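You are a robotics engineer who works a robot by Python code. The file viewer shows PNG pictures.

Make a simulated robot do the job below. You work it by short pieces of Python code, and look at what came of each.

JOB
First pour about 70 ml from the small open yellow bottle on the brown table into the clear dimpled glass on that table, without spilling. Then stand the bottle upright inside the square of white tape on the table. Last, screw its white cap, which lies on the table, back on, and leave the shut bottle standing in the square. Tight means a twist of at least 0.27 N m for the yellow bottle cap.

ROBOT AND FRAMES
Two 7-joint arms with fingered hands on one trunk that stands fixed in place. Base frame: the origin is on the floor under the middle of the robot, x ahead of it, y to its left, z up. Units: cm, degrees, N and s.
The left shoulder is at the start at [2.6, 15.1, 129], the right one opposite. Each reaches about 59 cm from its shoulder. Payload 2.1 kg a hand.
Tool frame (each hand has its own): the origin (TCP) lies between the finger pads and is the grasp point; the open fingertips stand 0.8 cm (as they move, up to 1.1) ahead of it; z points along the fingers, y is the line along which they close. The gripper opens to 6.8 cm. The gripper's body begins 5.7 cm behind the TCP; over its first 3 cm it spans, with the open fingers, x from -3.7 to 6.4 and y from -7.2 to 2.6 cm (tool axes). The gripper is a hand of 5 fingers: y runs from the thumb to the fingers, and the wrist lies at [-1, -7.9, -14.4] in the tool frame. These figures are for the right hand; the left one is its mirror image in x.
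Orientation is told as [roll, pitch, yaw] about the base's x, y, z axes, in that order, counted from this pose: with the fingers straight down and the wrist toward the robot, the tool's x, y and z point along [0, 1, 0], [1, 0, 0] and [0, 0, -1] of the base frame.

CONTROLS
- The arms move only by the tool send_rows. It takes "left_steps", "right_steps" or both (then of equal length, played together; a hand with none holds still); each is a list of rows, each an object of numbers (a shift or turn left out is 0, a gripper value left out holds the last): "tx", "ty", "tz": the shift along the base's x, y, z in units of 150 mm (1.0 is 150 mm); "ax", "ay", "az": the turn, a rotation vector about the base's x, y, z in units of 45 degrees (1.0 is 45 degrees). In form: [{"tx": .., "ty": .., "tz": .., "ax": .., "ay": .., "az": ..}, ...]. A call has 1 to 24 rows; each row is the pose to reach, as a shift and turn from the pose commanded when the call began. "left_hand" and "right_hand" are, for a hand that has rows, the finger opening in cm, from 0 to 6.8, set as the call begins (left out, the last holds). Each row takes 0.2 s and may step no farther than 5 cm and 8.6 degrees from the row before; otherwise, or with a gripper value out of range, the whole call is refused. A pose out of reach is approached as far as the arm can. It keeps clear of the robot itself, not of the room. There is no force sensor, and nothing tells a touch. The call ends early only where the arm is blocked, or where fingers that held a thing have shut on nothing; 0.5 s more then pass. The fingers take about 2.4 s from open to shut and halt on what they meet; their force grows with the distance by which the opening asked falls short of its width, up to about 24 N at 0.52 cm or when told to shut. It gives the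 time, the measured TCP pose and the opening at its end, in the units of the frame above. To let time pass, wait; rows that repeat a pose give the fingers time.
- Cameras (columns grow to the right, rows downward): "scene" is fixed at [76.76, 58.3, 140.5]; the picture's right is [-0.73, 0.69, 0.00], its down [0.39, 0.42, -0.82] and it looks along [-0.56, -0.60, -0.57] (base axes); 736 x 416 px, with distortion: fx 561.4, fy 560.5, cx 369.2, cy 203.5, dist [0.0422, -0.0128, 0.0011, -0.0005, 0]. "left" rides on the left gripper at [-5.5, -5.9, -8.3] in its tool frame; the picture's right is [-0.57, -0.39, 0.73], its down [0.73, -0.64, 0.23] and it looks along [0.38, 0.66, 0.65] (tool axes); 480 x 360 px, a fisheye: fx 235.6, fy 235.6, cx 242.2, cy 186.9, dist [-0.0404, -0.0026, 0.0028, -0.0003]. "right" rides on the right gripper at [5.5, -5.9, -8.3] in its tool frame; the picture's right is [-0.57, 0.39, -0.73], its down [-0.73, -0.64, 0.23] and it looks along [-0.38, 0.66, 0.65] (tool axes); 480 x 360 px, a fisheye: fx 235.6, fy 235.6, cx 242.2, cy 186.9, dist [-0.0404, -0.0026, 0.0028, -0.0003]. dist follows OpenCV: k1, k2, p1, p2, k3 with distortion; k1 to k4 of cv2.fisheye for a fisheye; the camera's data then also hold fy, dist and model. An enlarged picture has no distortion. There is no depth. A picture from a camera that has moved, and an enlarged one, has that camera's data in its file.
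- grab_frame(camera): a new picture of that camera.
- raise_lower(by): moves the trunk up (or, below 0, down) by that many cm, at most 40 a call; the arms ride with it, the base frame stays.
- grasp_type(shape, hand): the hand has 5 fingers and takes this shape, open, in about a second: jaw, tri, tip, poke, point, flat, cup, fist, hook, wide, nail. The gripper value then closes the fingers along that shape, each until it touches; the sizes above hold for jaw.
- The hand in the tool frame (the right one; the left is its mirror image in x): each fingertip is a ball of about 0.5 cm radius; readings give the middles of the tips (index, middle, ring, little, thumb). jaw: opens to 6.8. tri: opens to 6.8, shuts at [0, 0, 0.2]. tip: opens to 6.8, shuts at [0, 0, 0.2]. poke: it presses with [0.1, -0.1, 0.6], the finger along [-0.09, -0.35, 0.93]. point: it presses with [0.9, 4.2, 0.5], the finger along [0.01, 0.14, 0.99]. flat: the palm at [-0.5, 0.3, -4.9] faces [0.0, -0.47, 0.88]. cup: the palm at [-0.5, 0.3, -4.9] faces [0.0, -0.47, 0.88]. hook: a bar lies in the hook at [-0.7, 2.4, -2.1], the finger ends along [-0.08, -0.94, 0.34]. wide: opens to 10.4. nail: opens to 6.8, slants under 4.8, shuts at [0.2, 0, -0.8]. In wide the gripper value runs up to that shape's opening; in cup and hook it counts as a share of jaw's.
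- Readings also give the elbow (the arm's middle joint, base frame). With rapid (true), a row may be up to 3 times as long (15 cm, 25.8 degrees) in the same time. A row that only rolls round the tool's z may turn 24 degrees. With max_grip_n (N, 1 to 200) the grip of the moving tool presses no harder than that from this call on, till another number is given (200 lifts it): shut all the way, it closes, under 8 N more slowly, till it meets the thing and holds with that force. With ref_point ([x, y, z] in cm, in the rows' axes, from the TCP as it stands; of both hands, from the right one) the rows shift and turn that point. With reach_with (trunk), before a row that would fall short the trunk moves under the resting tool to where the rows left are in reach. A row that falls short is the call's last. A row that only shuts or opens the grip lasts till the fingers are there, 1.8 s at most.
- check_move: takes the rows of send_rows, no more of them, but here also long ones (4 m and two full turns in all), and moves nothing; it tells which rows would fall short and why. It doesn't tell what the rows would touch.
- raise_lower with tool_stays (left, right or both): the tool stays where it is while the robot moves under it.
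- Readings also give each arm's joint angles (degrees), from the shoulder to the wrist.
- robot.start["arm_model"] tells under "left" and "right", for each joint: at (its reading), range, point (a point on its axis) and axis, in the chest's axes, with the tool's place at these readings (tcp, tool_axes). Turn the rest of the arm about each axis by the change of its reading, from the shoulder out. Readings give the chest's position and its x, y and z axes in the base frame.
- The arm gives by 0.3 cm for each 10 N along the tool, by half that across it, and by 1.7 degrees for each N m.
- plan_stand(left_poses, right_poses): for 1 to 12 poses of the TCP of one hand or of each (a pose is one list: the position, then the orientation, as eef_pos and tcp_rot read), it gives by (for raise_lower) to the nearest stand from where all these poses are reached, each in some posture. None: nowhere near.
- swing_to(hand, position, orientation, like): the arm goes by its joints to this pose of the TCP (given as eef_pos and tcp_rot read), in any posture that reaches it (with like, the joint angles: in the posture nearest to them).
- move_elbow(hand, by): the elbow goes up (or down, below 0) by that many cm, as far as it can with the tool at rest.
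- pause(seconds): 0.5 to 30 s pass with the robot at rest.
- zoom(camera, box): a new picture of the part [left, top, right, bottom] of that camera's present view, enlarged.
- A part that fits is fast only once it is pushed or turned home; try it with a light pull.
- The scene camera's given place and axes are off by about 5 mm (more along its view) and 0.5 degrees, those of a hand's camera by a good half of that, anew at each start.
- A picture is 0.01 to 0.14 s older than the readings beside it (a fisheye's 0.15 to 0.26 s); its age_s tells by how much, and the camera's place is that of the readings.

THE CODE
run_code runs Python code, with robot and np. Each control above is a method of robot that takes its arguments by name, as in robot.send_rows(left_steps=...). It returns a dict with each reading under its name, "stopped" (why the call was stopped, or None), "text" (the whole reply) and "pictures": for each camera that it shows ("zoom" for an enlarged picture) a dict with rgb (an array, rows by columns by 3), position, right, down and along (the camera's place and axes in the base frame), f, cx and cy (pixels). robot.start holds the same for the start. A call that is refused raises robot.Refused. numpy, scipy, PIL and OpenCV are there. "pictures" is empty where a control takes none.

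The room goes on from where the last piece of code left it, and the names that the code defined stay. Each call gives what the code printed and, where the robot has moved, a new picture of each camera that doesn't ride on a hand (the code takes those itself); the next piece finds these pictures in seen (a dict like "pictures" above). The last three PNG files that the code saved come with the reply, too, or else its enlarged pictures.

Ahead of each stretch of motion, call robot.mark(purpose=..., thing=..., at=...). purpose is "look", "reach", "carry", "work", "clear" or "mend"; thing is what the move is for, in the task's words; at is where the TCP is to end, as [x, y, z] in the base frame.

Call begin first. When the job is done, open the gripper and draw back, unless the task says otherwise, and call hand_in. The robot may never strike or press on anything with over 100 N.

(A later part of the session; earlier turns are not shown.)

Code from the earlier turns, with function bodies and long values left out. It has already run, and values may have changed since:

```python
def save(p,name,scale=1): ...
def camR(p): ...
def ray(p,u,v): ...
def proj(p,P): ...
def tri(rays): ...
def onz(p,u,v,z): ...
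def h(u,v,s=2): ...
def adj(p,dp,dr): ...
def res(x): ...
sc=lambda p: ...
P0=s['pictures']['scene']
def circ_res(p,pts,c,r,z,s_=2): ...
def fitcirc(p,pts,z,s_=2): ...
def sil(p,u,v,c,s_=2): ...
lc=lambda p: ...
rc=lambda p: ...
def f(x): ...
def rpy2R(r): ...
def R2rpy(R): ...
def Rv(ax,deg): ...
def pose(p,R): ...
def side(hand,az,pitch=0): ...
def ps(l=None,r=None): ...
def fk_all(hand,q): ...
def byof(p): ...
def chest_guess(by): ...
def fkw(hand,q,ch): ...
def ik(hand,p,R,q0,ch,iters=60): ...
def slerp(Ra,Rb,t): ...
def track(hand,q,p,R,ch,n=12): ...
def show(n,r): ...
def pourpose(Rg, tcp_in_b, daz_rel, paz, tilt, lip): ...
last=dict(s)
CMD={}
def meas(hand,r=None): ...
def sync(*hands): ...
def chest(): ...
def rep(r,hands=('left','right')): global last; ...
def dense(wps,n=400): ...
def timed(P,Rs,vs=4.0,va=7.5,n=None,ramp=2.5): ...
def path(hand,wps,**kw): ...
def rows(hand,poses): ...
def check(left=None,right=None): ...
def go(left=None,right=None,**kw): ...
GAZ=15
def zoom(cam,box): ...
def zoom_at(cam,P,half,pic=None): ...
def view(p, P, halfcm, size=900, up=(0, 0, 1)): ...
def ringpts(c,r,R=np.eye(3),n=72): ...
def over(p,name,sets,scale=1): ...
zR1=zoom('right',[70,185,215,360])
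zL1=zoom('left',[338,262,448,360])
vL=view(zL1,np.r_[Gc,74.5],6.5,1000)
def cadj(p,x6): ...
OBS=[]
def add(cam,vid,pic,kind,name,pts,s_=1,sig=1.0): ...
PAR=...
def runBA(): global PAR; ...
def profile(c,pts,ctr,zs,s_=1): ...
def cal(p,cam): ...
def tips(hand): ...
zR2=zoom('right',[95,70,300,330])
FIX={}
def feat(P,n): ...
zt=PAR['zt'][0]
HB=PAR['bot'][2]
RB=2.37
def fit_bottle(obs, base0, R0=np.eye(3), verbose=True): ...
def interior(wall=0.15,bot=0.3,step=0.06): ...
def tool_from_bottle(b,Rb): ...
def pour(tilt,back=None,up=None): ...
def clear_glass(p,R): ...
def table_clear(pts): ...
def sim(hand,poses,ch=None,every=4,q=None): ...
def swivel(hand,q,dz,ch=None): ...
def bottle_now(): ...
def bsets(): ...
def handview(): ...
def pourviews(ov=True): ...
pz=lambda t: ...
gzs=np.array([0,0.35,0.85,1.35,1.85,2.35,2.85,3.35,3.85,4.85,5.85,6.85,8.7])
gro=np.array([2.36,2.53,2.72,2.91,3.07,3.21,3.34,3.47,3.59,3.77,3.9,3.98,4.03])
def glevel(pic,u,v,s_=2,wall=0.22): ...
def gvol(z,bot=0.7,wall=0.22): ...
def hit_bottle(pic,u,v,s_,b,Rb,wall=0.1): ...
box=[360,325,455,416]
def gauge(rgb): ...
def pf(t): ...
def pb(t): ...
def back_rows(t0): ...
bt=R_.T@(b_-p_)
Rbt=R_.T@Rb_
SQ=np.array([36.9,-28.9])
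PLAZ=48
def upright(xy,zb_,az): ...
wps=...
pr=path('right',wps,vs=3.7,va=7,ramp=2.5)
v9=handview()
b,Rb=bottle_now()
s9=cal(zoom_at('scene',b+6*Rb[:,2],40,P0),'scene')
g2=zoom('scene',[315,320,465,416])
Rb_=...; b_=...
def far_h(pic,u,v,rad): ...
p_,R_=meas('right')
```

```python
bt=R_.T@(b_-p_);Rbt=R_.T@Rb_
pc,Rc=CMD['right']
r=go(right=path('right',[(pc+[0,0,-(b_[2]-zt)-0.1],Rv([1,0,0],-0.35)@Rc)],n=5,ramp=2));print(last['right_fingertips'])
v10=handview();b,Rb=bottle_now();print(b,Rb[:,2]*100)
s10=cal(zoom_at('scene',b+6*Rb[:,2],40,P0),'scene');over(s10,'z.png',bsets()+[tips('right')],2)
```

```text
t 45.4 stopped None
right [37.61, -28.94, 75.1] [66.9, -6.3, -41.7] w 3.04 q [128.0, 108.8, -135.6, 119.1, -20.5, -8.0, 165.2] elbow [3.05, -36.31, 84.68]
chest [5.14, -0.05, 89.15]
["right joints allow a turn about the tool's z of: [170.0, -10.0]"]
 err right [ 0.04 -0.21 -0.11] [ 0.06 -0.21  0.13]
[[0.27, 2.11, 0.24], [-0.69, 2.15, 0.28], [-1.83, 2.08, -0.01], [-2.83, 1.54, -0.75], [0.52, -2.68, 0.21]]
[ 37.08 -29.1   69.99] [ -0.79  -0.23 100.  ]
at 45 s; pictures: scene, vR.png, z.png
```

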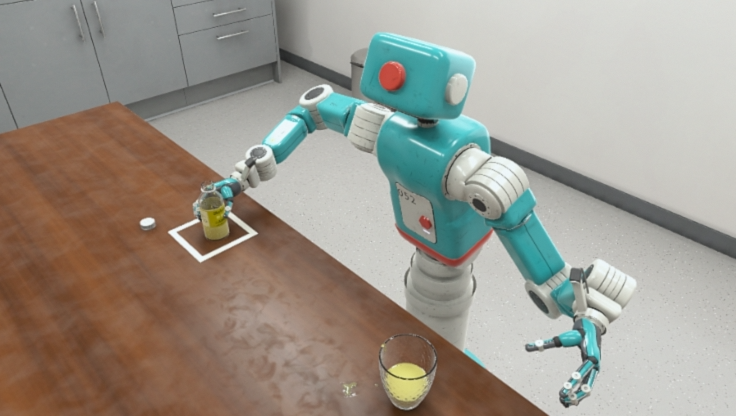

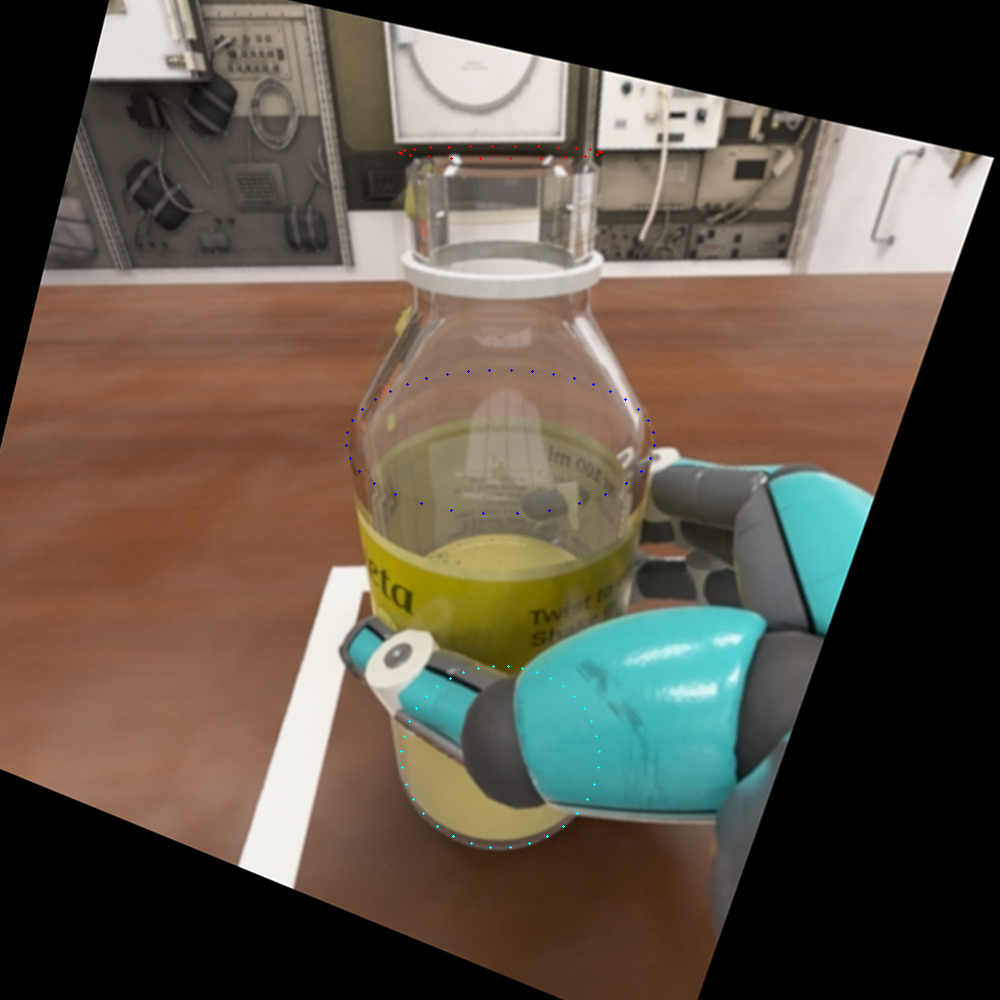

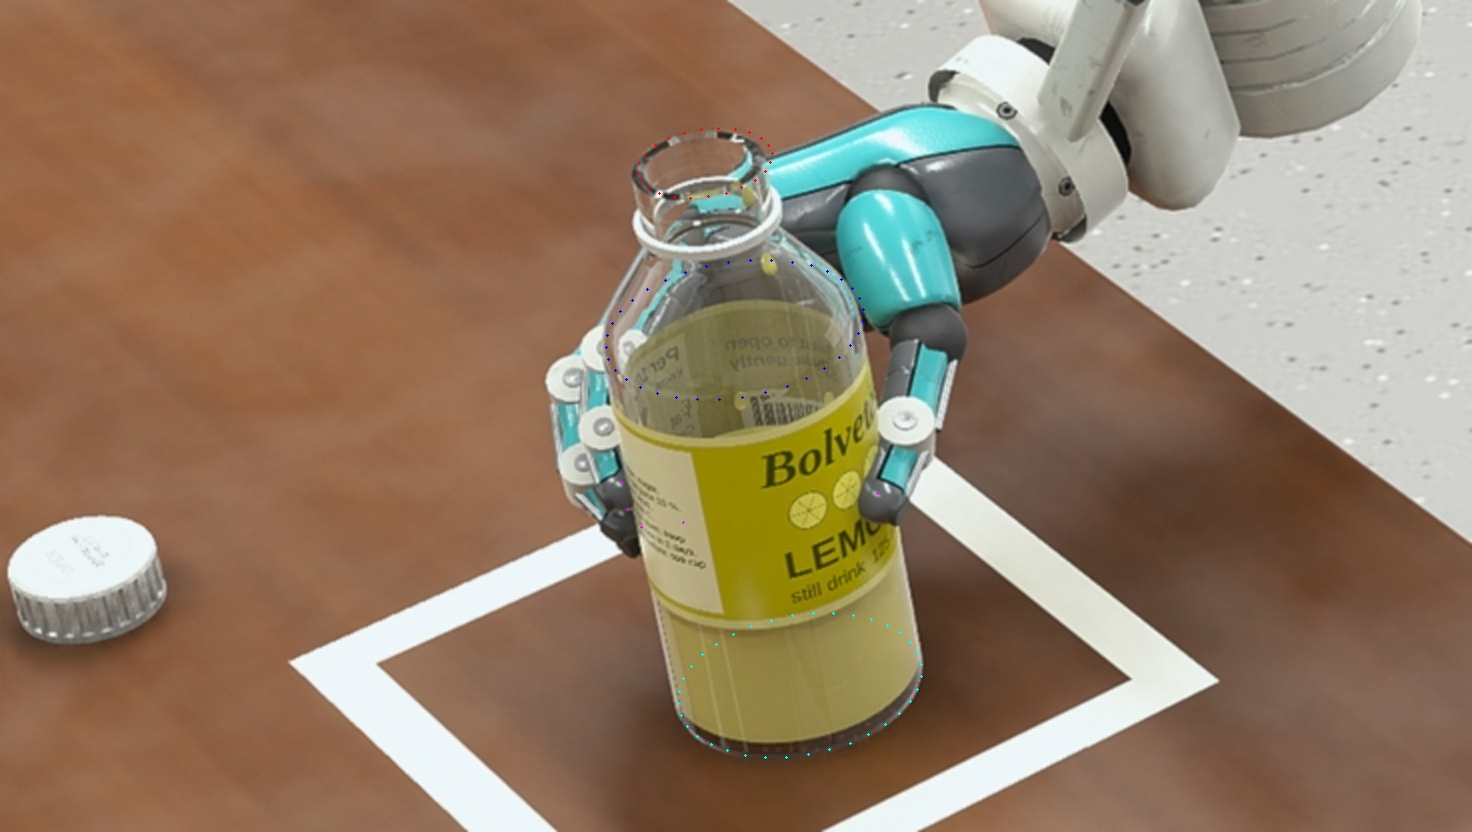

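```python
pc,Rc=CMD['right'];a2=np.array([np.cos(np.radians(PLAZ)),np.sin(np.radians(PLAZ)),0])
robot.mark(purpose='clear',thing='small open yellow bottle',at=[float(v) for v in (pc-a2*5+[0,0,1]).round(1)])
r=go(right=[CMD['right']],right_hand=6.8);print(last['right_fingertips'])
s11=cal(zoom_at('scene',b+6*Rb[:,2],40,P0),'scene');over(s11,'z.png',bsets()+[tips('right')],2)
v11=handview()
CAP=PAR['cap'][:2];Rcap=rpy2R([0,0,-25])
pr=path('right',[(pc-a2*5+[0,0,1],Rc),([36,-39,78],slerp(Rc,Rcap,.35)),(np.r_[CAP,74.5],Rcap)],vs=3,va=7)
print(len(pr));q=sim('right',pr,every=2);check(right=pr)
```

```text
t 46.9 stopped None
right [37.61, -28.93, 75.11] [66.9, -6.3, -41.7] w 6.4 q [127.7, 108.7, -135.4, 119.1, -20.5, -8.0, 165.3] elbow [3.05, -36.31, 84.68]
chest [5.13, -0.03, 89.15]
["right joints allow a turn about the tool's z of: [170.0, -10.0]"]
 err right [ 0.04 -0.2  -0.1 ] [ 0.06 -0.21  0.13]
[[0.41, 3.73, 0.25], [-0.64, 3.93, 0.23], [-1.88, 3.82, -0.04], [-2.79, 3.76, -1.3], [0.02, -3.91, 0.06]]
15
0 [ 37.16 -29.09  75.3 ] [ 126.  109. -133.  119.  -20.   -7.  165.] 0.01 elb [  2.54 -36.13  85.04] wr [ 21.83 -33.65  79.18] tbl 6.2
2 [ 34.24 -32.28  76.16] [ 117.  117. -122.  116.  -19.    5.  164.] 0.01 elb [ -0.58 -35.33  85.55] wr [ 18.91 -36.84  80.04] tbl 8.2
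4 [ 34.93 -36.94  77.51] [ 92. 111. -96. 104. -23.  14. 171.] 0.02 elb [  1.51 -36.21  89.55] wr [ 20.31 -41.23  83.74] tbl 11.0
6 [ 35.99 -38.99  78.  ] [ 52. 110. -61.  97. -22.  17. 171.] 0.02 elb [  4.5  -36.2   93.69] wr [ 22.57 -42.48  86.86] tbl 13.5
8 [ 37.61 -39.9   77.81] [ 17. 116. -35.  91. -20.  17. 171.] 0.01 elb [  8.37 -35.23  97.05] wr [ 25.68 -42.09  88.94] tbl 15.5
10 [ 40.43 -40.66  77.03] [-10. 125. -18.  82. -17.  18. 171.] 0.02 elb [ 13.7  -33.29  98.75] wr [ 30.22 -41.15  89.93] tbl 16.4
12 [ 44.31 -41.07  75.38] [-34. 136.  -9.  65. -13.  22. 171.] 0.02 elb [ 19.87 -30.25  97.71] wr [ 35.95 -39.52  89.47] tbl 16.0
14 [ 46.   -41.11  74.5 ] [-43. 141.  -7.  56. -10.  25. 171.] 0.02 elb [ 22.22 -28.81  96.22] wr [ 38.4  -38.67  88.89] tbl 15.4
every row is in reach
right fingertips at the last pose, as now bent (base frame): [[49.6, -42.4, 74.1], [49.3, -43.5, 74.0], [48.7, -44.5, 74.3], [48.3, -45.3, 75.6], [42.6, -39.6, 74.2]]
at 47 s; pictures: scene, z.png, vR.png
```

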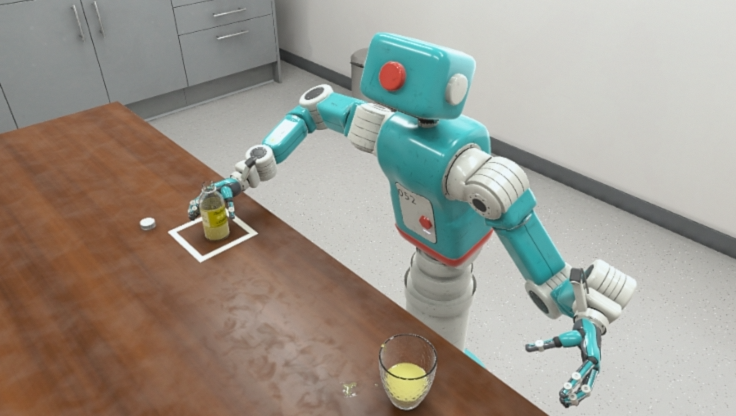

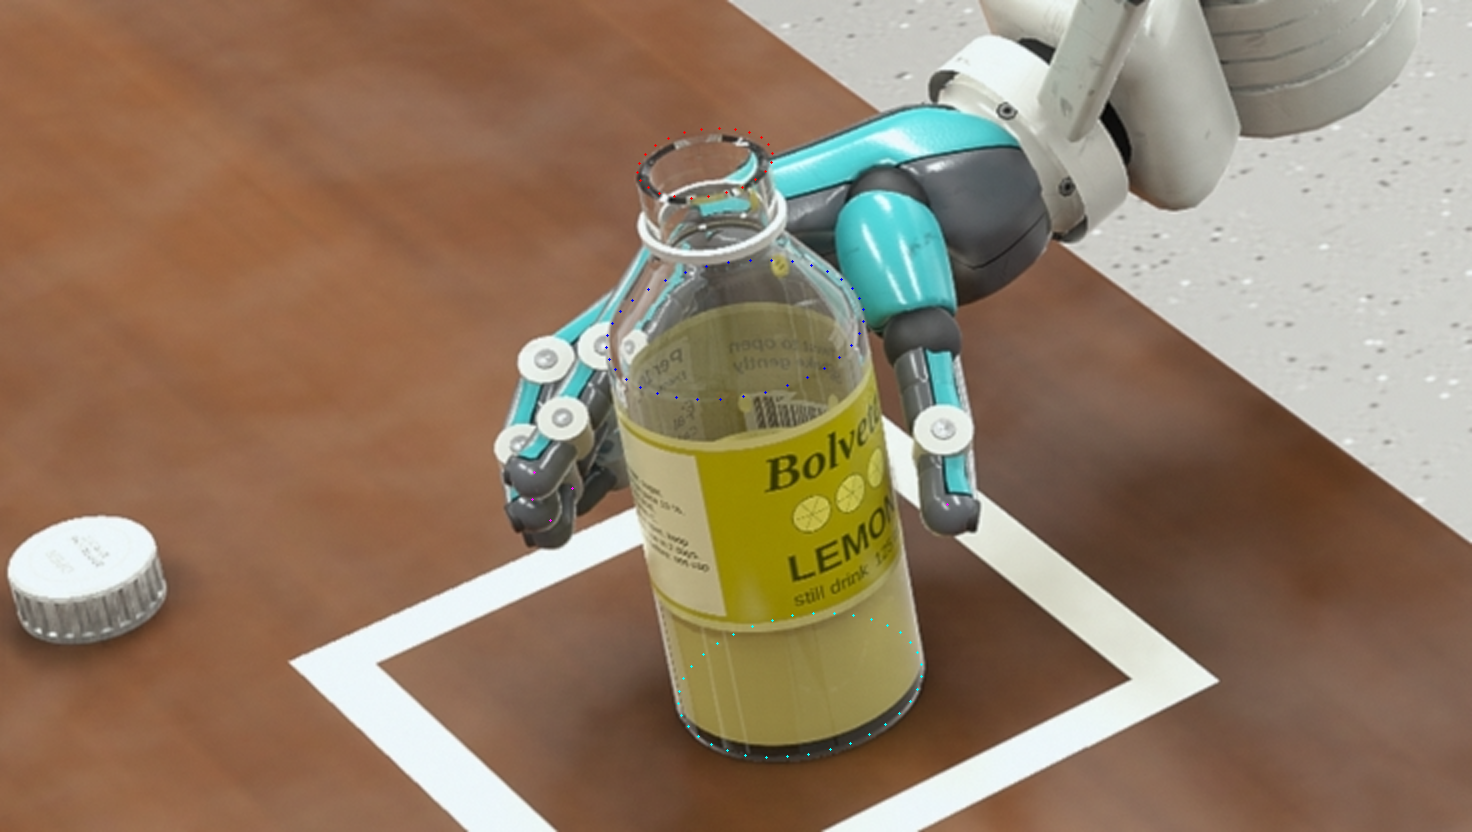

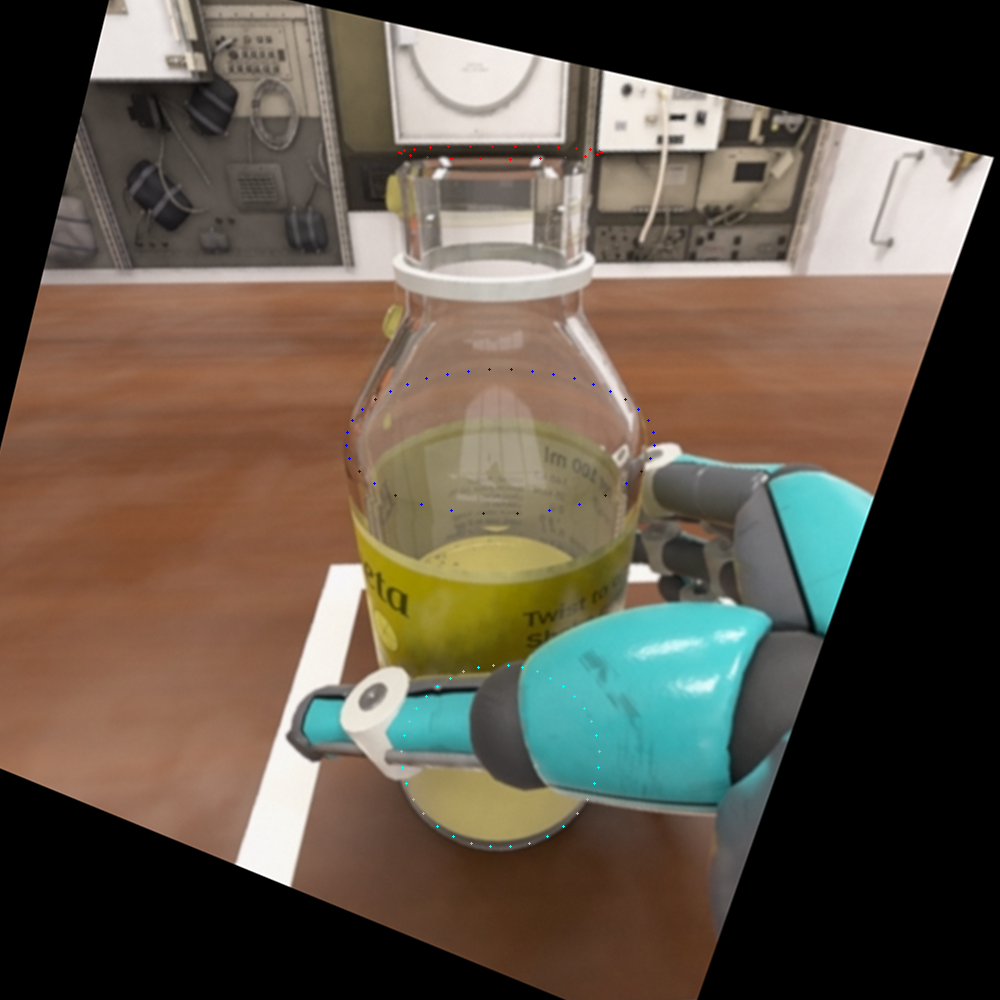

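```python
b_,Rb_=fit_bottle([(v11,'ci',(HB,1.21),[(395,167),(440,158),(495,157),(550,158),(591,168),(493,179)],1,.05),
 (v11,'si',(0,RB),[(351,505),(365,585),(378,660),(641,510),(632,560),(625,598)],1,.04),
 (v11,'ci',(.03,2.31),[(412,805),(448,838),(497,850),(545,839),(580,812)],1,.05),
 (s11,'ci',(HB,1.21),[(636,182),(657,151),(714,134),(752,139),(773,161),(752,190),(693,206),(654,201)],2,.08),
 (s11,'si',(0,RB),[(615,400),(654,595),(677,710),(873,370),(905,560),(924,665)],2,.08),
 (s11,'ci',(.03,2.31),[(682,725),(717,755),(780,764),(846,749),(897,719),(922,685)],2,.08)],b,Rb)
B2=(b_+6*Rb_[:,2])[:2];print(B2)
HO=np.array([[0,-3.9,0.1,.6],[0,-4.1,-1.5,1.0],[0.3,-3.8,-3.5,1.1],[1,-3,-5.5,1.5],[.4,3.9,.3,.6],[-1.8,3.9,0,.6],[-2.8,3.8,-1.3,.7],[-2.9,2.5,-4,1],[1,3,-4,1],[-2.5,-1,-6.5,1.5],[0,0,-6,1.5],[5.5,-5.9,-8.3,1.8],[-1,-4.5,-9.8,3.2],[-1,-7.9,-14.4,5]])
def hand_pts(hand,p,R): return p+(HO[:,:3]*[1 if hand=='right' else -1,1,1])@R.T
def clear_cyl(hand,p,R,c,rad,top):
    H=hand_pts(hand,p,R);d=np.hypot(np.maximum(np.linalg.norm(H[:,:2]-c,axis=1)-rad,0),np.maximum(H[:,2]-top,0))-HO[:,3];return round(float(d.min()),1)
for daz,via in((0,[34,-36,78]),(-15,[33,-34,78]),(-22,[33.5,-34,78.5])):
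    R1_=Rv([0,0,1],daz)@Rc;a3=Rv([0,0,1],daz*.6)@a2
    pr=path('right',[(pc-a3*4.5+[0,0,1],Rv([0,0,1],daz*.7)@Rc),(via,slerp(R1_,Rcap,.2)),([38,-39,78.5],slerp(R1_,Rcap,.6)),(np.r_[CAP,74.5],Rcap)],vs=3,va=7)
    print(daz,len(pr));q=sim('right',pr,every=2);print([clear_cyl('right',*x,B2,2.37,82.1) for x in pr])
qa,_,_=track('right',np.array(last['right_joint angles']),pc-a2*5.5+[0,0,2.5],Rc,chest())
for q0 in([59,51,-17,61,37,-72,17],[80,60,-60,56,60,-60,30]):
    qb,e,pts=ik('right',np.r_[CAP,76],Rcap,q0,chest());print(qa,qb,e,pts[3])
    for t in np.linspace(0,1,9):
        p,R,pts,_=fkw('right',qa+(qb-qa)*t,chest());print(p,R2rpy(R).round(),clear_cyl('right',p,R,B2,2.37,82.1))
```

```text
base [ 37.07 -29.04  69.85] axis [ -0.3   -0.14 100.  ] mouth [ 37.03 -29.06  81.94] res [ 0.1  0.4  0.3  0.4 -0.   0.9  0.4  0.4  0.5  0.3 -0.  -0.3  0.7  0.5  0.4  0.4  1.   0.6  0.5  0.6  0.5  0.  -0.2 -0.2  0.2  0.2  0.4  0.5 -0.3
 -0.5 -0.3  1.1  0.9  0.4 -0.4 -0.6 -0.1]
[ 37.05 -29.05]
0 14
0 [ 37.14 -29.12  75.31] [ 126.  109. -133.  119.  -20.   -7.  165.] 0.01 elb [  2.52 -36.13  85.04] wr [ 21.81 -33.68  79.18] tbl 6.2
2 [ 34.43 -32.67  76.45] [ 114.  116. -119.  115.  -18.    5.  164.] 0.01 elb [ -0.3  -35.51  86.12] wr [ 19.15 -37.21  80.52] tbl 8.5
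4 [ 34.   -36.08  78.02] [ 79. 114. -86. 109. -22.  12. 171.] 0.02 elb [  0.97 -35.89  91.61] wr [ 19.68 -40.2   84.99] tbl 12.4
6 [ 35.3  -37.74  78.37] [ 42. 116. -55. 103. -20.  13. 171.] 0.01 elb [  4.49 -35.5   96.1 ] wr [ 22.35 -40.85  88.02] tbl 14.7
8 [ 38.21 -39.1   78.49] [  8. 123. -29.  93. -17.  15. 171.] 0.02 elb [  9.96 -33.98  99.29] wr [ 26.94 -40.67  90.37] tbl 16.9
10 [ 41.84 -40.26  77.05] [-18. 132. -15.  78. -14.  18. 171.] 0.02 elb [ 16.23 -31.62  99.59] wr [ 32.45 -39.87  90.56] tbl 17.1
12 [ 45.5  -41.02  74.81] [-40. 140.  -8.  59. -10.  24. 171.] 0.02 elb [ 21.59 -29.14  96.84] wr [ 37.71 -38.82  89.13] tbl 15.7
13 [ 46.   -41.11  74.5 ] [-43. 141.  -7.  56. -10.  25. 171.] 0.02 elb [ 22.23 -28.81  96.22] wr [ 38.4  -38.67  88.89] tbl 15.4
[0.8, 1.0, 2.6, 3.8, 4.6, 5.1, 5.2, 5.1, 5.4, 4.2, 3.0, 2.5, 3.0, 3.4]
-15 15
0 [ 37.11 -29.04  75.29] [ 125.  109. -133.  120.  -20.   -9.  165.] 0.02 elb [  2.47 -36.12  85.06] wr [ 21.7  -33.32  79.16] tbl 6.2
2 [ 33.95 -31.76  76.32] [ 112.  119. -121.  128.  -15.  -16.  162.] 0.01 elb [ -1.31 -35.13  86.14] wr [ 18.06 -33.28  80.31] tbl 8.8
4 [ 33.   -33.95  77.99] [ 79. 119. -89. 127.   2. -14. 151.] 0.0 elb [ -0.85 -35.19  92.26] wr [ 17.93 -34.85  84.54] tbl 12.6
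6 [ 34.19 -36.23  78.32] [ 47. 121. -62. 118.  13.  -7. 143.] 0.0 elb [  2.71 -34.85  97.03] wr [ 20.38 -36.98  87.24] tbl 14.3
8 [ 37.32 -38.64  78.49] [ 13. 126. -37. 103.  18.   3. 143.] 0.0 elb [  8.98 -33.39 100.51] wr [ 25.11 -39.    89.51] tbl 16.0
10 [ 40.55 -40.03  77.81] [-12. 136. -25.  87.  19.  12. 146.] 0.0 elb [ 15.2  -30.95 101.31] wr [ 30.16 -39.51  90.56] tbl 17.1
12 [ 44.31 -40.93  75.61] [-35. 144. -20.  67.  19.  20. 151.] 0.0 elb [ 21.27 -28.29  98.67] wr [ 35.91 -39.1   89.63] tbl 16.2
13 [ 45.56 -41.07  74.78] [-42. 146. -18.  59.  15.  24. 156.] 0.11 elb [ 22.7  -27.76  97.06] wr [ 37.71 -38.87  89.05] tbl 15.6
14 [ 46.   -41.11  74.5 ] [-44. 146. -16.  56.  11.  25. 158.] 0.1 elb [ 23.06 -27.7   96.43] wr [ 38.35 -38.74  88.86] tbl 15.4
[0.9, 0.9, 2.4, 3.2, 3.7, 4.1, 4.2, 4.3, 4.7, 4.4, 3.6, 2.7, 2.6, 3.1, 3.4]
-22 16
0 [ 37.12 -28.92  75.23] [ 126.  109. -134.  120.  -20.  -10.  165.] 0.01 elb [  2.5  -36.12  85.02] wr [ 21.7  -33.13  79.09] tbl 6.1
2 [ 34.44 -30.48  75.79] [ 119.  118. -128.  130.  -18.  -20.  163.] 0.01 elb [ -0.81 -35.15  85.  ] wr [ 18.45 -31.86  79.45] tbl 7.9
4 [ 33.54 -33.22  78.1 ] [  94.  118. -100.  133.    3.  -26.  149.] 0.0 elb [ -1.18 -35.34  89.58] wr [ 18.08 -32.65  83.72] tbl 11.8
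6 [ 33.94 -35.43  78.5 ] [ 70. 118. -76. 126.  23. -21. 131.] 0.0 elb [  0.57 -35.39  93.64] wr [ 19.56 -34.75  86.47] tbl 13.8
8 [ 36.2  -37.84  78.5 ] [ 34. 119. -47. 112.  46. -11. 111.] 0.01 elb [  5.29 -34.87  97.86] wr [ 23.19 -37.32  88.56] tbl 15.2
10 [ 39.03 -39.48  78.34] [ -4. 135. -31.  97.  57.   7. 111.] 0.0 elb [ 13.17 -31.15 102.2 ] wr [ 27.69 -38.84  90.26] tbl 16.8
12 [ 42.39 -40.57  76.74] [-27. 146. -28.  79.  47.  18. 128.] 0.14 elb [ 19.73 -28.11 100.81] wr [ 32.9  -39.24  90.08] tbl 16.6
13 [ 44.33 -40.93  75.54] [-36. 146. -23.  68.  27.  21. 145.] 0.43 elb [ 21.61 -27.93  98.65] wr [ 35.7  -39.23  89.37] tbl 15.9
14 [ 45.57 -41.08  74.76] [-42. 146. -18.  59.  16.  24. 155.] 0.31 elb [ 22.7  -27.78  97.04] wr [ 37.62 -38.96  88.96] tbl 15.5
15 [ 46.   -41.11  74.5 ] [-44. 146. -16.  56.  11.  25. 158.] 0.12 elb [ 23.06 -27.71  96.42] wr [ 38.34 -38.75  88.85] tbl 15.4
[0.8, 0.5, 1.3, 2.3, 2.6, 3.0, 3.4, 3.7, 4.1, 4.6, 4.1, 3.3, 2.5, 2.5, 3.1, 3.4]
[ 109.49  117.56 -113.18  117.01  -17.12    5.87  165.41] [ 73.18  50.75 -18.16  55.93  39.36 -77.55   7.28] 0.002133675500701472 [ 20.65 -31.32  83.76]
[ 33.89 -32.81  77.71] [ 67.  -6. -42.] 3.0
[ 38.15 -37.42  81.95] [ 56. -26. -46.] 3.0
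[ 41.73 -40.96  86.56] [ 46. -42. -49.] 6.9
[ 44.29 -43.71  90.34] [ 36. -51. -52.] 8.7
[ 45.85 -45.87  92.14] [ 25. -53. -52.] 9.1
[ 46.68 -47.25  91.26] [ 13. -48. -50.] 9.4
[ 47.01 -47.27  87.69] [  3. -36. -46.] 9.3
[ 46.85 -45.3   82.17] [ -2. -18. -38.] 7.5
[ 45.99 -41.11  76.  ] [ -0.  -0. -25.] 3.8
[ 109.49  117.56 -113.18  117.01  -17.12    5.87  165.41] [ 88.27  61.55 -58.06  55.94  63.08 -66.09  16.94] 0.0014507947756251308 [ 19.15 -33.08  87.01]
[ 33.89 -32.81  77.71] [ 67.  -6. -42.] 3.0
[ 37.25 -37.4   79.84] [ 58. -20. -47.] 3.1
[ 40.11 -41.41  81.98] [ 49. -30. -51.] 6.0
[ 42.32 -44.65  83.57] [ 39. -37. -54.] 6.2
[ 43.91 -46.87  84.14] [ 27. -38. -53.] 7.1
[ 44.98 -47.82  83.43] [ 16. -34. -50.] 7.6
[ 45.66 -47.22  81.53] [  6. -26. -44.] 7.2
[ 46.01 -44.95  78.85] [  0. -13. -37.] 5.9
[ 45.99 -41.11  76.  ] [ -0.  -0. -25.] 3.8
at 47 s; pictures: none, as the robot has not moved
```

```python
pr=path('right',[(pc-a2*4.5+[0,0,1],Rc),([33.3,-36,78],Rv([0,0,1],-5)@Rc)],vs=2.5,ramp=2)
print([clear_cyl('right',*x,B2,2.37,82.1) for x in pr])
r=go(right=pr)
if not r['stopped']:
    robot.mark(purpose='reach',thing='white cap',at=[46.0,-41.1,70.9])
    r=robot.grasp_type(shape='tri',hand='right');rep(r,['right']);print(last['right_fingertips'])
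    qa=np.array(last['right_joint angles']);qb,e,pts=ik('right',np.r_[CAP,74.5],Rcap,[85,60,-55,56,62,-64,17],chest())
    cl=[(clear_cyl('right',*fkw('right',qa+(qb-qa)*t,chest())[:2],B2,2.37,82.1),fkw('right',qa+(qb-qa)*t,chest())[0][2].round(1)) for t in np.linspace(0,1,15)];print(cl)
    if min(c[0] for c in cl)>2.5 and min(c[1] for c in cl)>74:
        r=robot.swing_to(hand='right',position=[float(CAP[0]),float(CAP[1]),74.5],orientation=[0,0,-25],like=[float(v) for v in qb]);rep(r,['right'])
        CMD['right']=(np.r_[CAP,74.5],Rcap)
def capsets(c,R=np.eye(3)): return [ringpts(c+1.1*R[:,2],1.42,R,36),ringpts(c,1.42,R,36)]
R12=robot.grab_frame(camera='right')['pictures']['right'];save(R12,'R12.png',2)
s12=cal(zoom_at('scene',np.r_[CAP,73],35,P0),'scene');over(s12,'z.png',capsets(np.r_[CAP,zt])+[tips('right')],2)
```

```text
[0.8, 1.0, 2.3, 3.4, 4.3, 4.6]
t 48.4 stopped None
right [33.37, -36.21, 77.77] [66.9, -6.1, -46.6] w 6.37 q [105.1, 119.1, -109.5, 113.3, 0.5, 6.9, 150.2] elbow [-1.47, -35.17, 87.74]
chest [5.1, -0.05, 89.16]
["right joints allow a turn about the tool's z of: [50.0, -70.0]"]
 err right [ 0.07 -0.21 -0.23] [ 0.19 -0.08  0.23]
t 49.3 stopped None
right [33.37, -36.18, 77.78] [66.9, -6.1, -46.6] w 6.37 q [105.2, 119.1, -109.6, 113.4, 0.4, 6.8, 150.2] elbow [-1.47, -35.17, 87.74]
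chest [5.1, -0.05, 89.18]
[[0.48, 3.89, 0.25], [-0.61, 3.95, 0.31], [-1.7, -0.56, -3.35], [-2.4, -0.65, -3.71], [0.02, -3.91, 0.06]]
[(4.7, np.float64(78.0)), (4.8, np.float64(78.9)), (5.9, np.float64(79.9)), (7.4, np.float64(80.8)), (6.9, np.float64(81.7)), (6.8, np.float64(82.3)), (6.9, np.float64(82.7)), (7.0, np.float64(82.7)), (7.1, np.float64(82.4)), (7.1, np.float64(81.7)), (6.8, np.float64(80.7)), (6.2, np.float64(79.4)), (5.5, np.float64(77.8)), (4.5, np.float64(76.2)), (3.4, np.float64(74.5))]
t 51.8 stopped None
right [46.06, -41.08, 74.5] [0.2, 0.2, -25.2] w 6.37 q [82.6, 61.9, -52.5, 58.7, 60.5, -65.9, 18.4] elbow [18.91, -33.84, 85.96]
chest [5.36, -0.01, 89.03]
at 52 s; pictures: scene, R12.png, z.png
```

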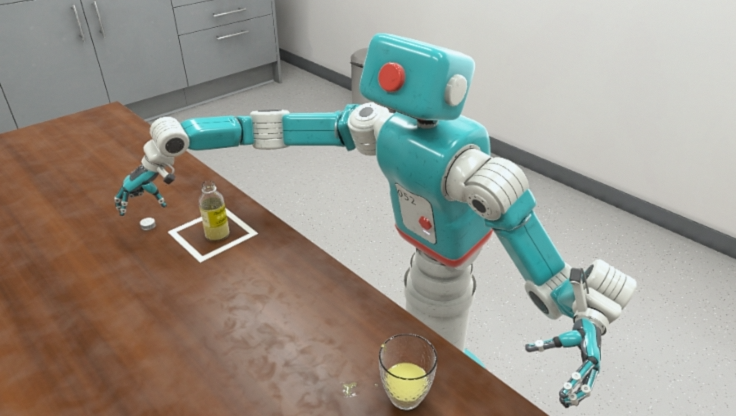

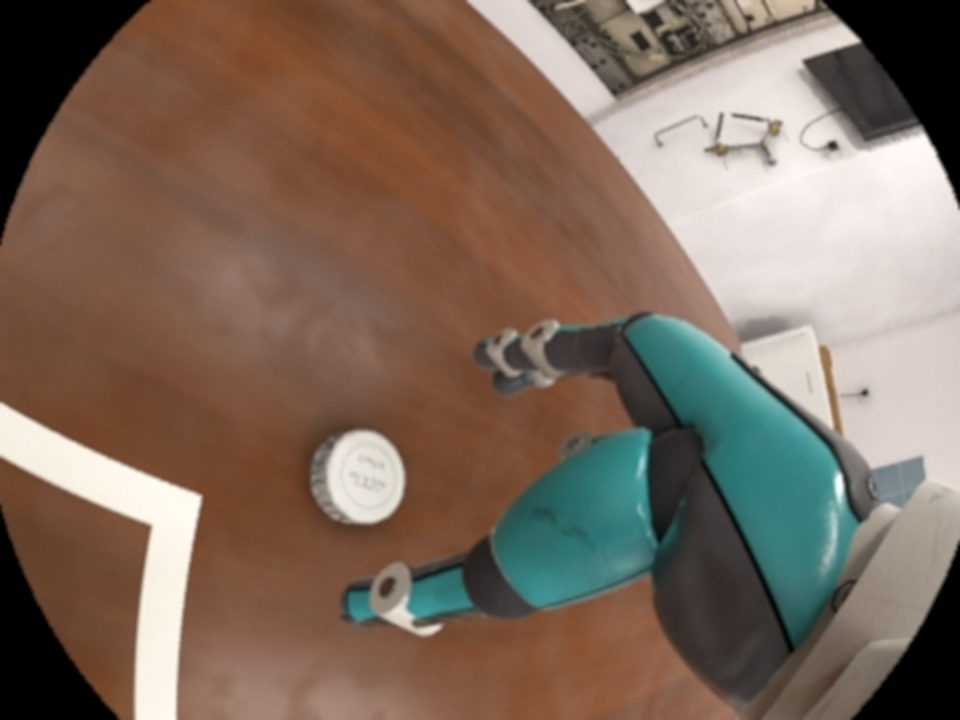

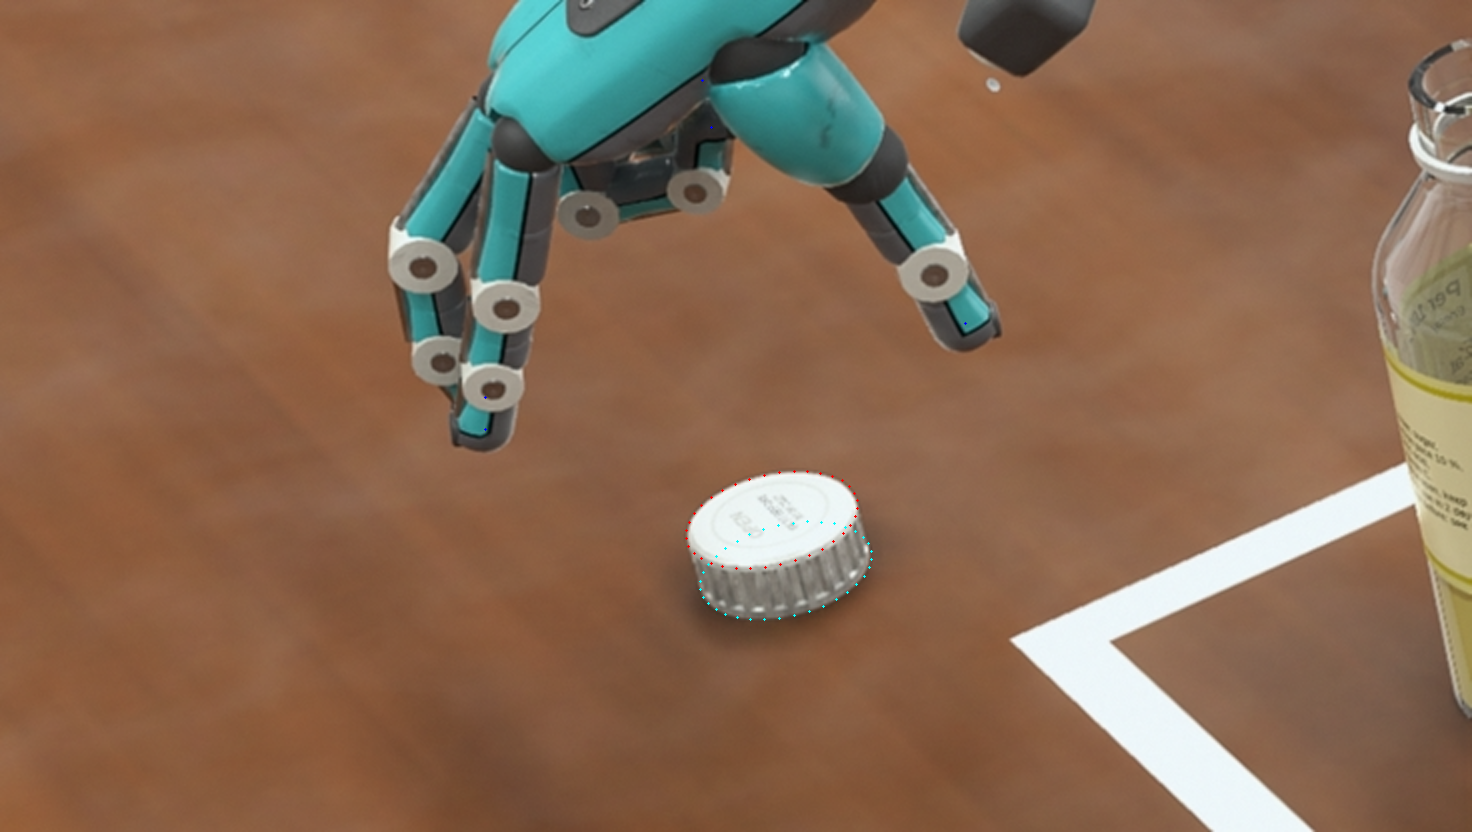

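```python
zc12=zoom('right',[85,195,225,320]);vc12=view(zc12,np.r_[CAP+[-1,1.5],70.5],4.5,1000)
over(cal(vc12,'right'),'vR.png',capsets(np.r_[CAP,zt])+[[np.r_[PAR['D'],zt]],tips('right')])
print(proj(s12,tips('right'))*2+.5)
```

```text
[[485.3  429.  ]
 [484.51 397.04]
 [711.44 127.05]
 [702.04  79.69]
 [964.57 322.77]]
at 52 s; pictures: vR.png
```

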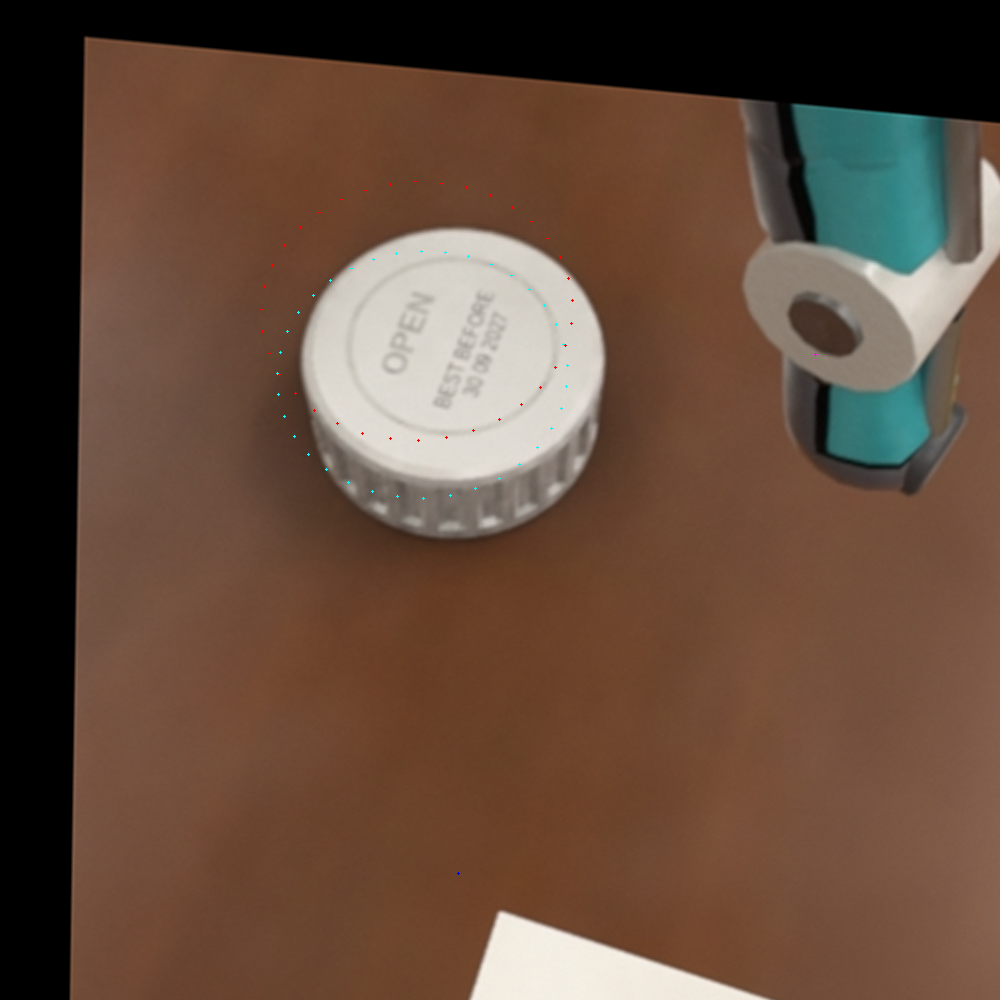

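```python
def cadj(p,x6):
    C=p['C0'] if 'C0' in p else camR(p); return adj(p,C@x6[:3],C@x6[3:])
_view=view
def view(p,*a,**k):
    v=_view(p,*a,**k);v['C0']=p['C0'] if 'C0' in p else camR(p);return v
for o in OBS:
    src={'r1':zR1,'l1':zL1,'r2':zR2}.get(o[1])
    if src is not None: o[2]['C0']=camR(src)
vc12['C0']=camR(zc12);vL['C0']=camR(zL1)
add('right','r3',vc12,'pt','D',[(499,910)],1,2)
add('right','r3',vc12,'pt','cap',[(453,344)],1,3)
add('right','r3',vc12,'ci','cbase',[(330,472),(385,523),(455,539),(530,520),(582,470)],1,3)
add('right','r3',vc12,'si','cap',[(304,385),(311,425),(603,385),(597,428)],1,3)
T=tips('right');FIX.update(t3i=T[0],t3t=T[4])
s12r=zoom_at('scene',np.r_[CAP,73],35,P0)
add('scene',None,s12r,'pt','t3t',[(963,323)],2,2.5);add('scene',None,s12r,'pt','t3i',[(486,423)],2,2.5)
add('right','r3',vc12,'pt','t3t',[(868,402)],1,10)
runBA();zt=PAR['zt'][0];CAP=PAR['cap'][:2];Gc=PAR['gl'][:2]
over(cal(vc12,'right'),'vR.png',capsets(np.r_[CAP,zt])+[[np.r_[PAR['D'],zt]],tips('right')])
cL=cadj(vL,PAR['left']+PAR['l1']);zs=gzs[1:-1]
print(gro[1:-1])
print(profile(cL,[(168,290),(184,400),(205,500),(240,615),(275,690),(305,750),(335,800),(355,828)],Gc,zs))
print(profile(cL,[(843,290),(826,400),(803,500),(772,600),(738,680),(705,750),(675,795),(655,825)],Gc,zs))
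print(glevel(cal(g2,'scene'),870,373))
```

```text
zt [69.95] +- [0.05]
A [ 31.03 -36.55] +- [0.04 0.06]
B [ 31.07 -23.53] +- [0.05 0.05]
C [ 44.04 -23.55] +- [0.05 0.05]
D [ 44.07 -36.53] +- [0.03 0.04]
cap [ 46.   -41.05   1.12   1.41] +- [0.03 0.05 0.02 0.01]
bot [ 37.49 -39.94  12.06   1.22   2.32   2.37] +- [0.03 0.04 0.03 0.02 0.03 0.01]
gl [37.22 23.9   8.76  4.01  2.29] +- [0.09 0.07 0.08 0.02 0.06]
scene [-0.21  0.21  0.37  0.25 -0.05 -0.18] +- [0.2  0.19 0.21 0.1  0.11 0.09]
left [ 0.26 -0.05 -0.17 -0.06  0.28  0.06] +- [0.1  0.11 0.09 0.13 0.14 0.11]
right [ 0.24 -0.09  0.11  0.02  0.07  0.01] +- [0.06 0.05 0.06 0.11 0.11 0.12]
r0 [ 0.02 -0.01  0.01  0.04  0.08 -0.02] +- [0.05 0.05 0.05 0.08 0.08 0.09]
l0 [ 0.02  0.02  0.01 -0.04  0.04  0.06] +- [0.05 0.05 0.05 0.09 0.09 0.09]
r1 [-0.08 -0.07 -0.05  0.04 -0.12  0.07] +- [0.04 0.04 0.04 0.09 0.09 0.09]
l1 [ 0.   -0.03 -0.01  0.02  0.03 -0.04] +- [0.05 0.05 0.05 0.1  0.1  0.1 ]
r2 [ 0.04  0.07  0.03 -0.06  0.03 -0.03] +- [0.04 0.04 0.04 0.09 0.09 0.09]
r3 [ 0.04  0.01 -0.   -0.01  0.04 -0.02] +- [0.04 0.04 0.04 0.1  0.1  0.1 ]
cost 32.5817472054528 223
[2.53 2.72 2.91 3.07 3.21 3.34 3.47 3.59 3.77 3.9  3.98]
[2.44 2.64 2.83 2.99 3.14 3.28 3.42 3.56 3.74 3.87 3.95]
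[2.41 2.61 2.81 2.99 3.13 3.25 3.38 3.51 3.7  3.83 3.93]
[3.35]
at 52 s; pictures: vR.png
```

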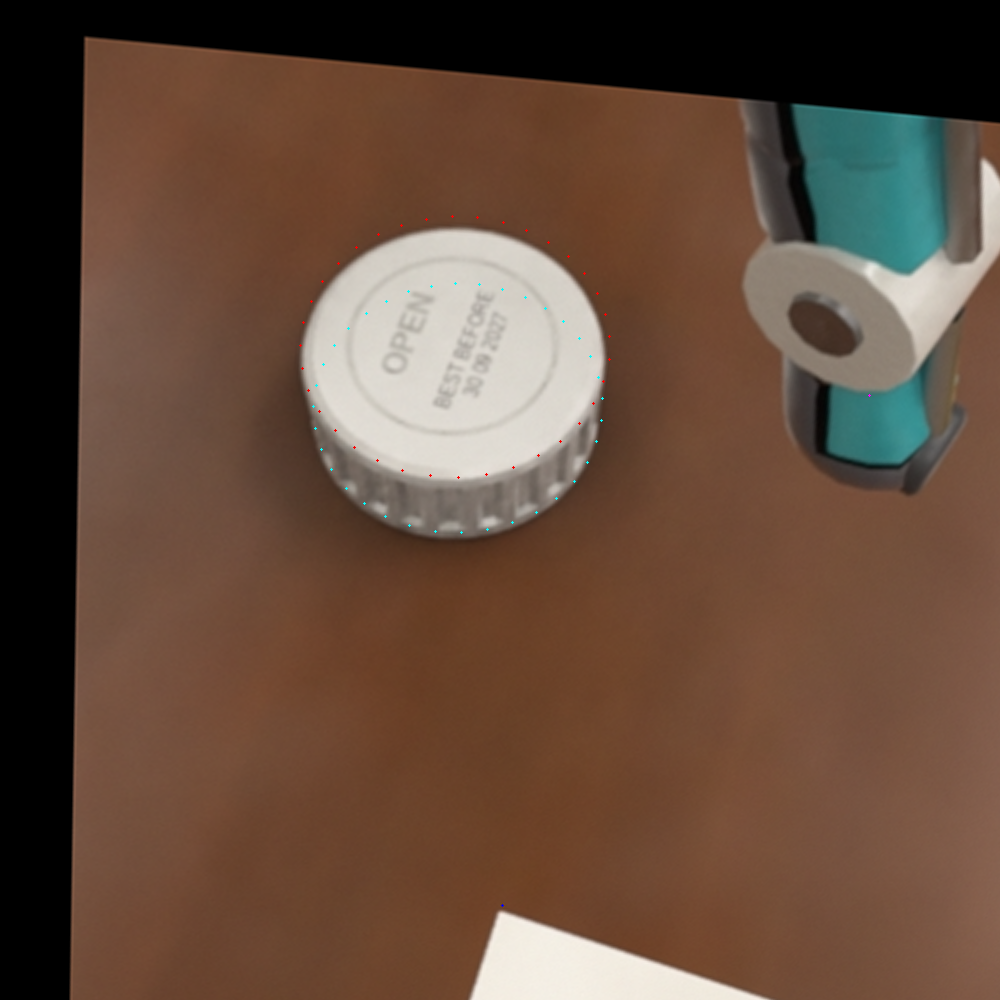

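```python
gc=np.r_[CAP,zt+1.0]-Rcap@np.array([-0.08,0.03,0])
r=go(right=path('right',[(gc+[0,0,0.05],Rcap)],n=6,ramp=2),right_hand=4.0);print(last['right_fingertips'],tips('right'))
def capviews(c,R=np.eye(3),extra=[]):
    v=view(cal(zoom('right',[165,165,290,300]),'right'),c+[0,0,.5],3.8,1000);over(v,'vR.png',capsets(c,R)+[tips('right')]+extra)
    s_=cal(zoom_at('scene',c+[0,0,1],30,P0),'scene');over(s_,'z.png',capsets(c,R)+[tips('right')]+extra,2)
    return v,s_
v13,s13=capviews(np.r_[CAP,zt])
```

```text
t 53.2 stopped None
right [46.03, -40.9, 71.08] [0.0, 0.1, -24.8] w 3.93 q [76.4, 61.7, -52.7, 58.7, 60.8, -59.7, 19.7] elbow [18.64, -33.42, 84.76]
chest [5.36, -0.01, 89.03]
["right joints allow a turn about the tool's z of: [60.0, -30.0]"]
 err right [0.03 0.07 0.08] [0.04 0.09 0.2 ]
[[0.65, 2.54, 0.37], [-0.61, 2.51, 0.32], [-1.55, -0.43, -3.75], [-2.4, -0.52, -4.11], [0.05, -2.52, 0.18]] [[ 48.61 -41.38  70.71]
 [ 48.05 -42.51  70.76]
 [ 45.   -42.13  74.83]
 [ 44.56 -42.86  75.19]
 [ 43.76 -39.8   70.9 ]]
at 53 s; pictures: scene, vR.png, z.png
```

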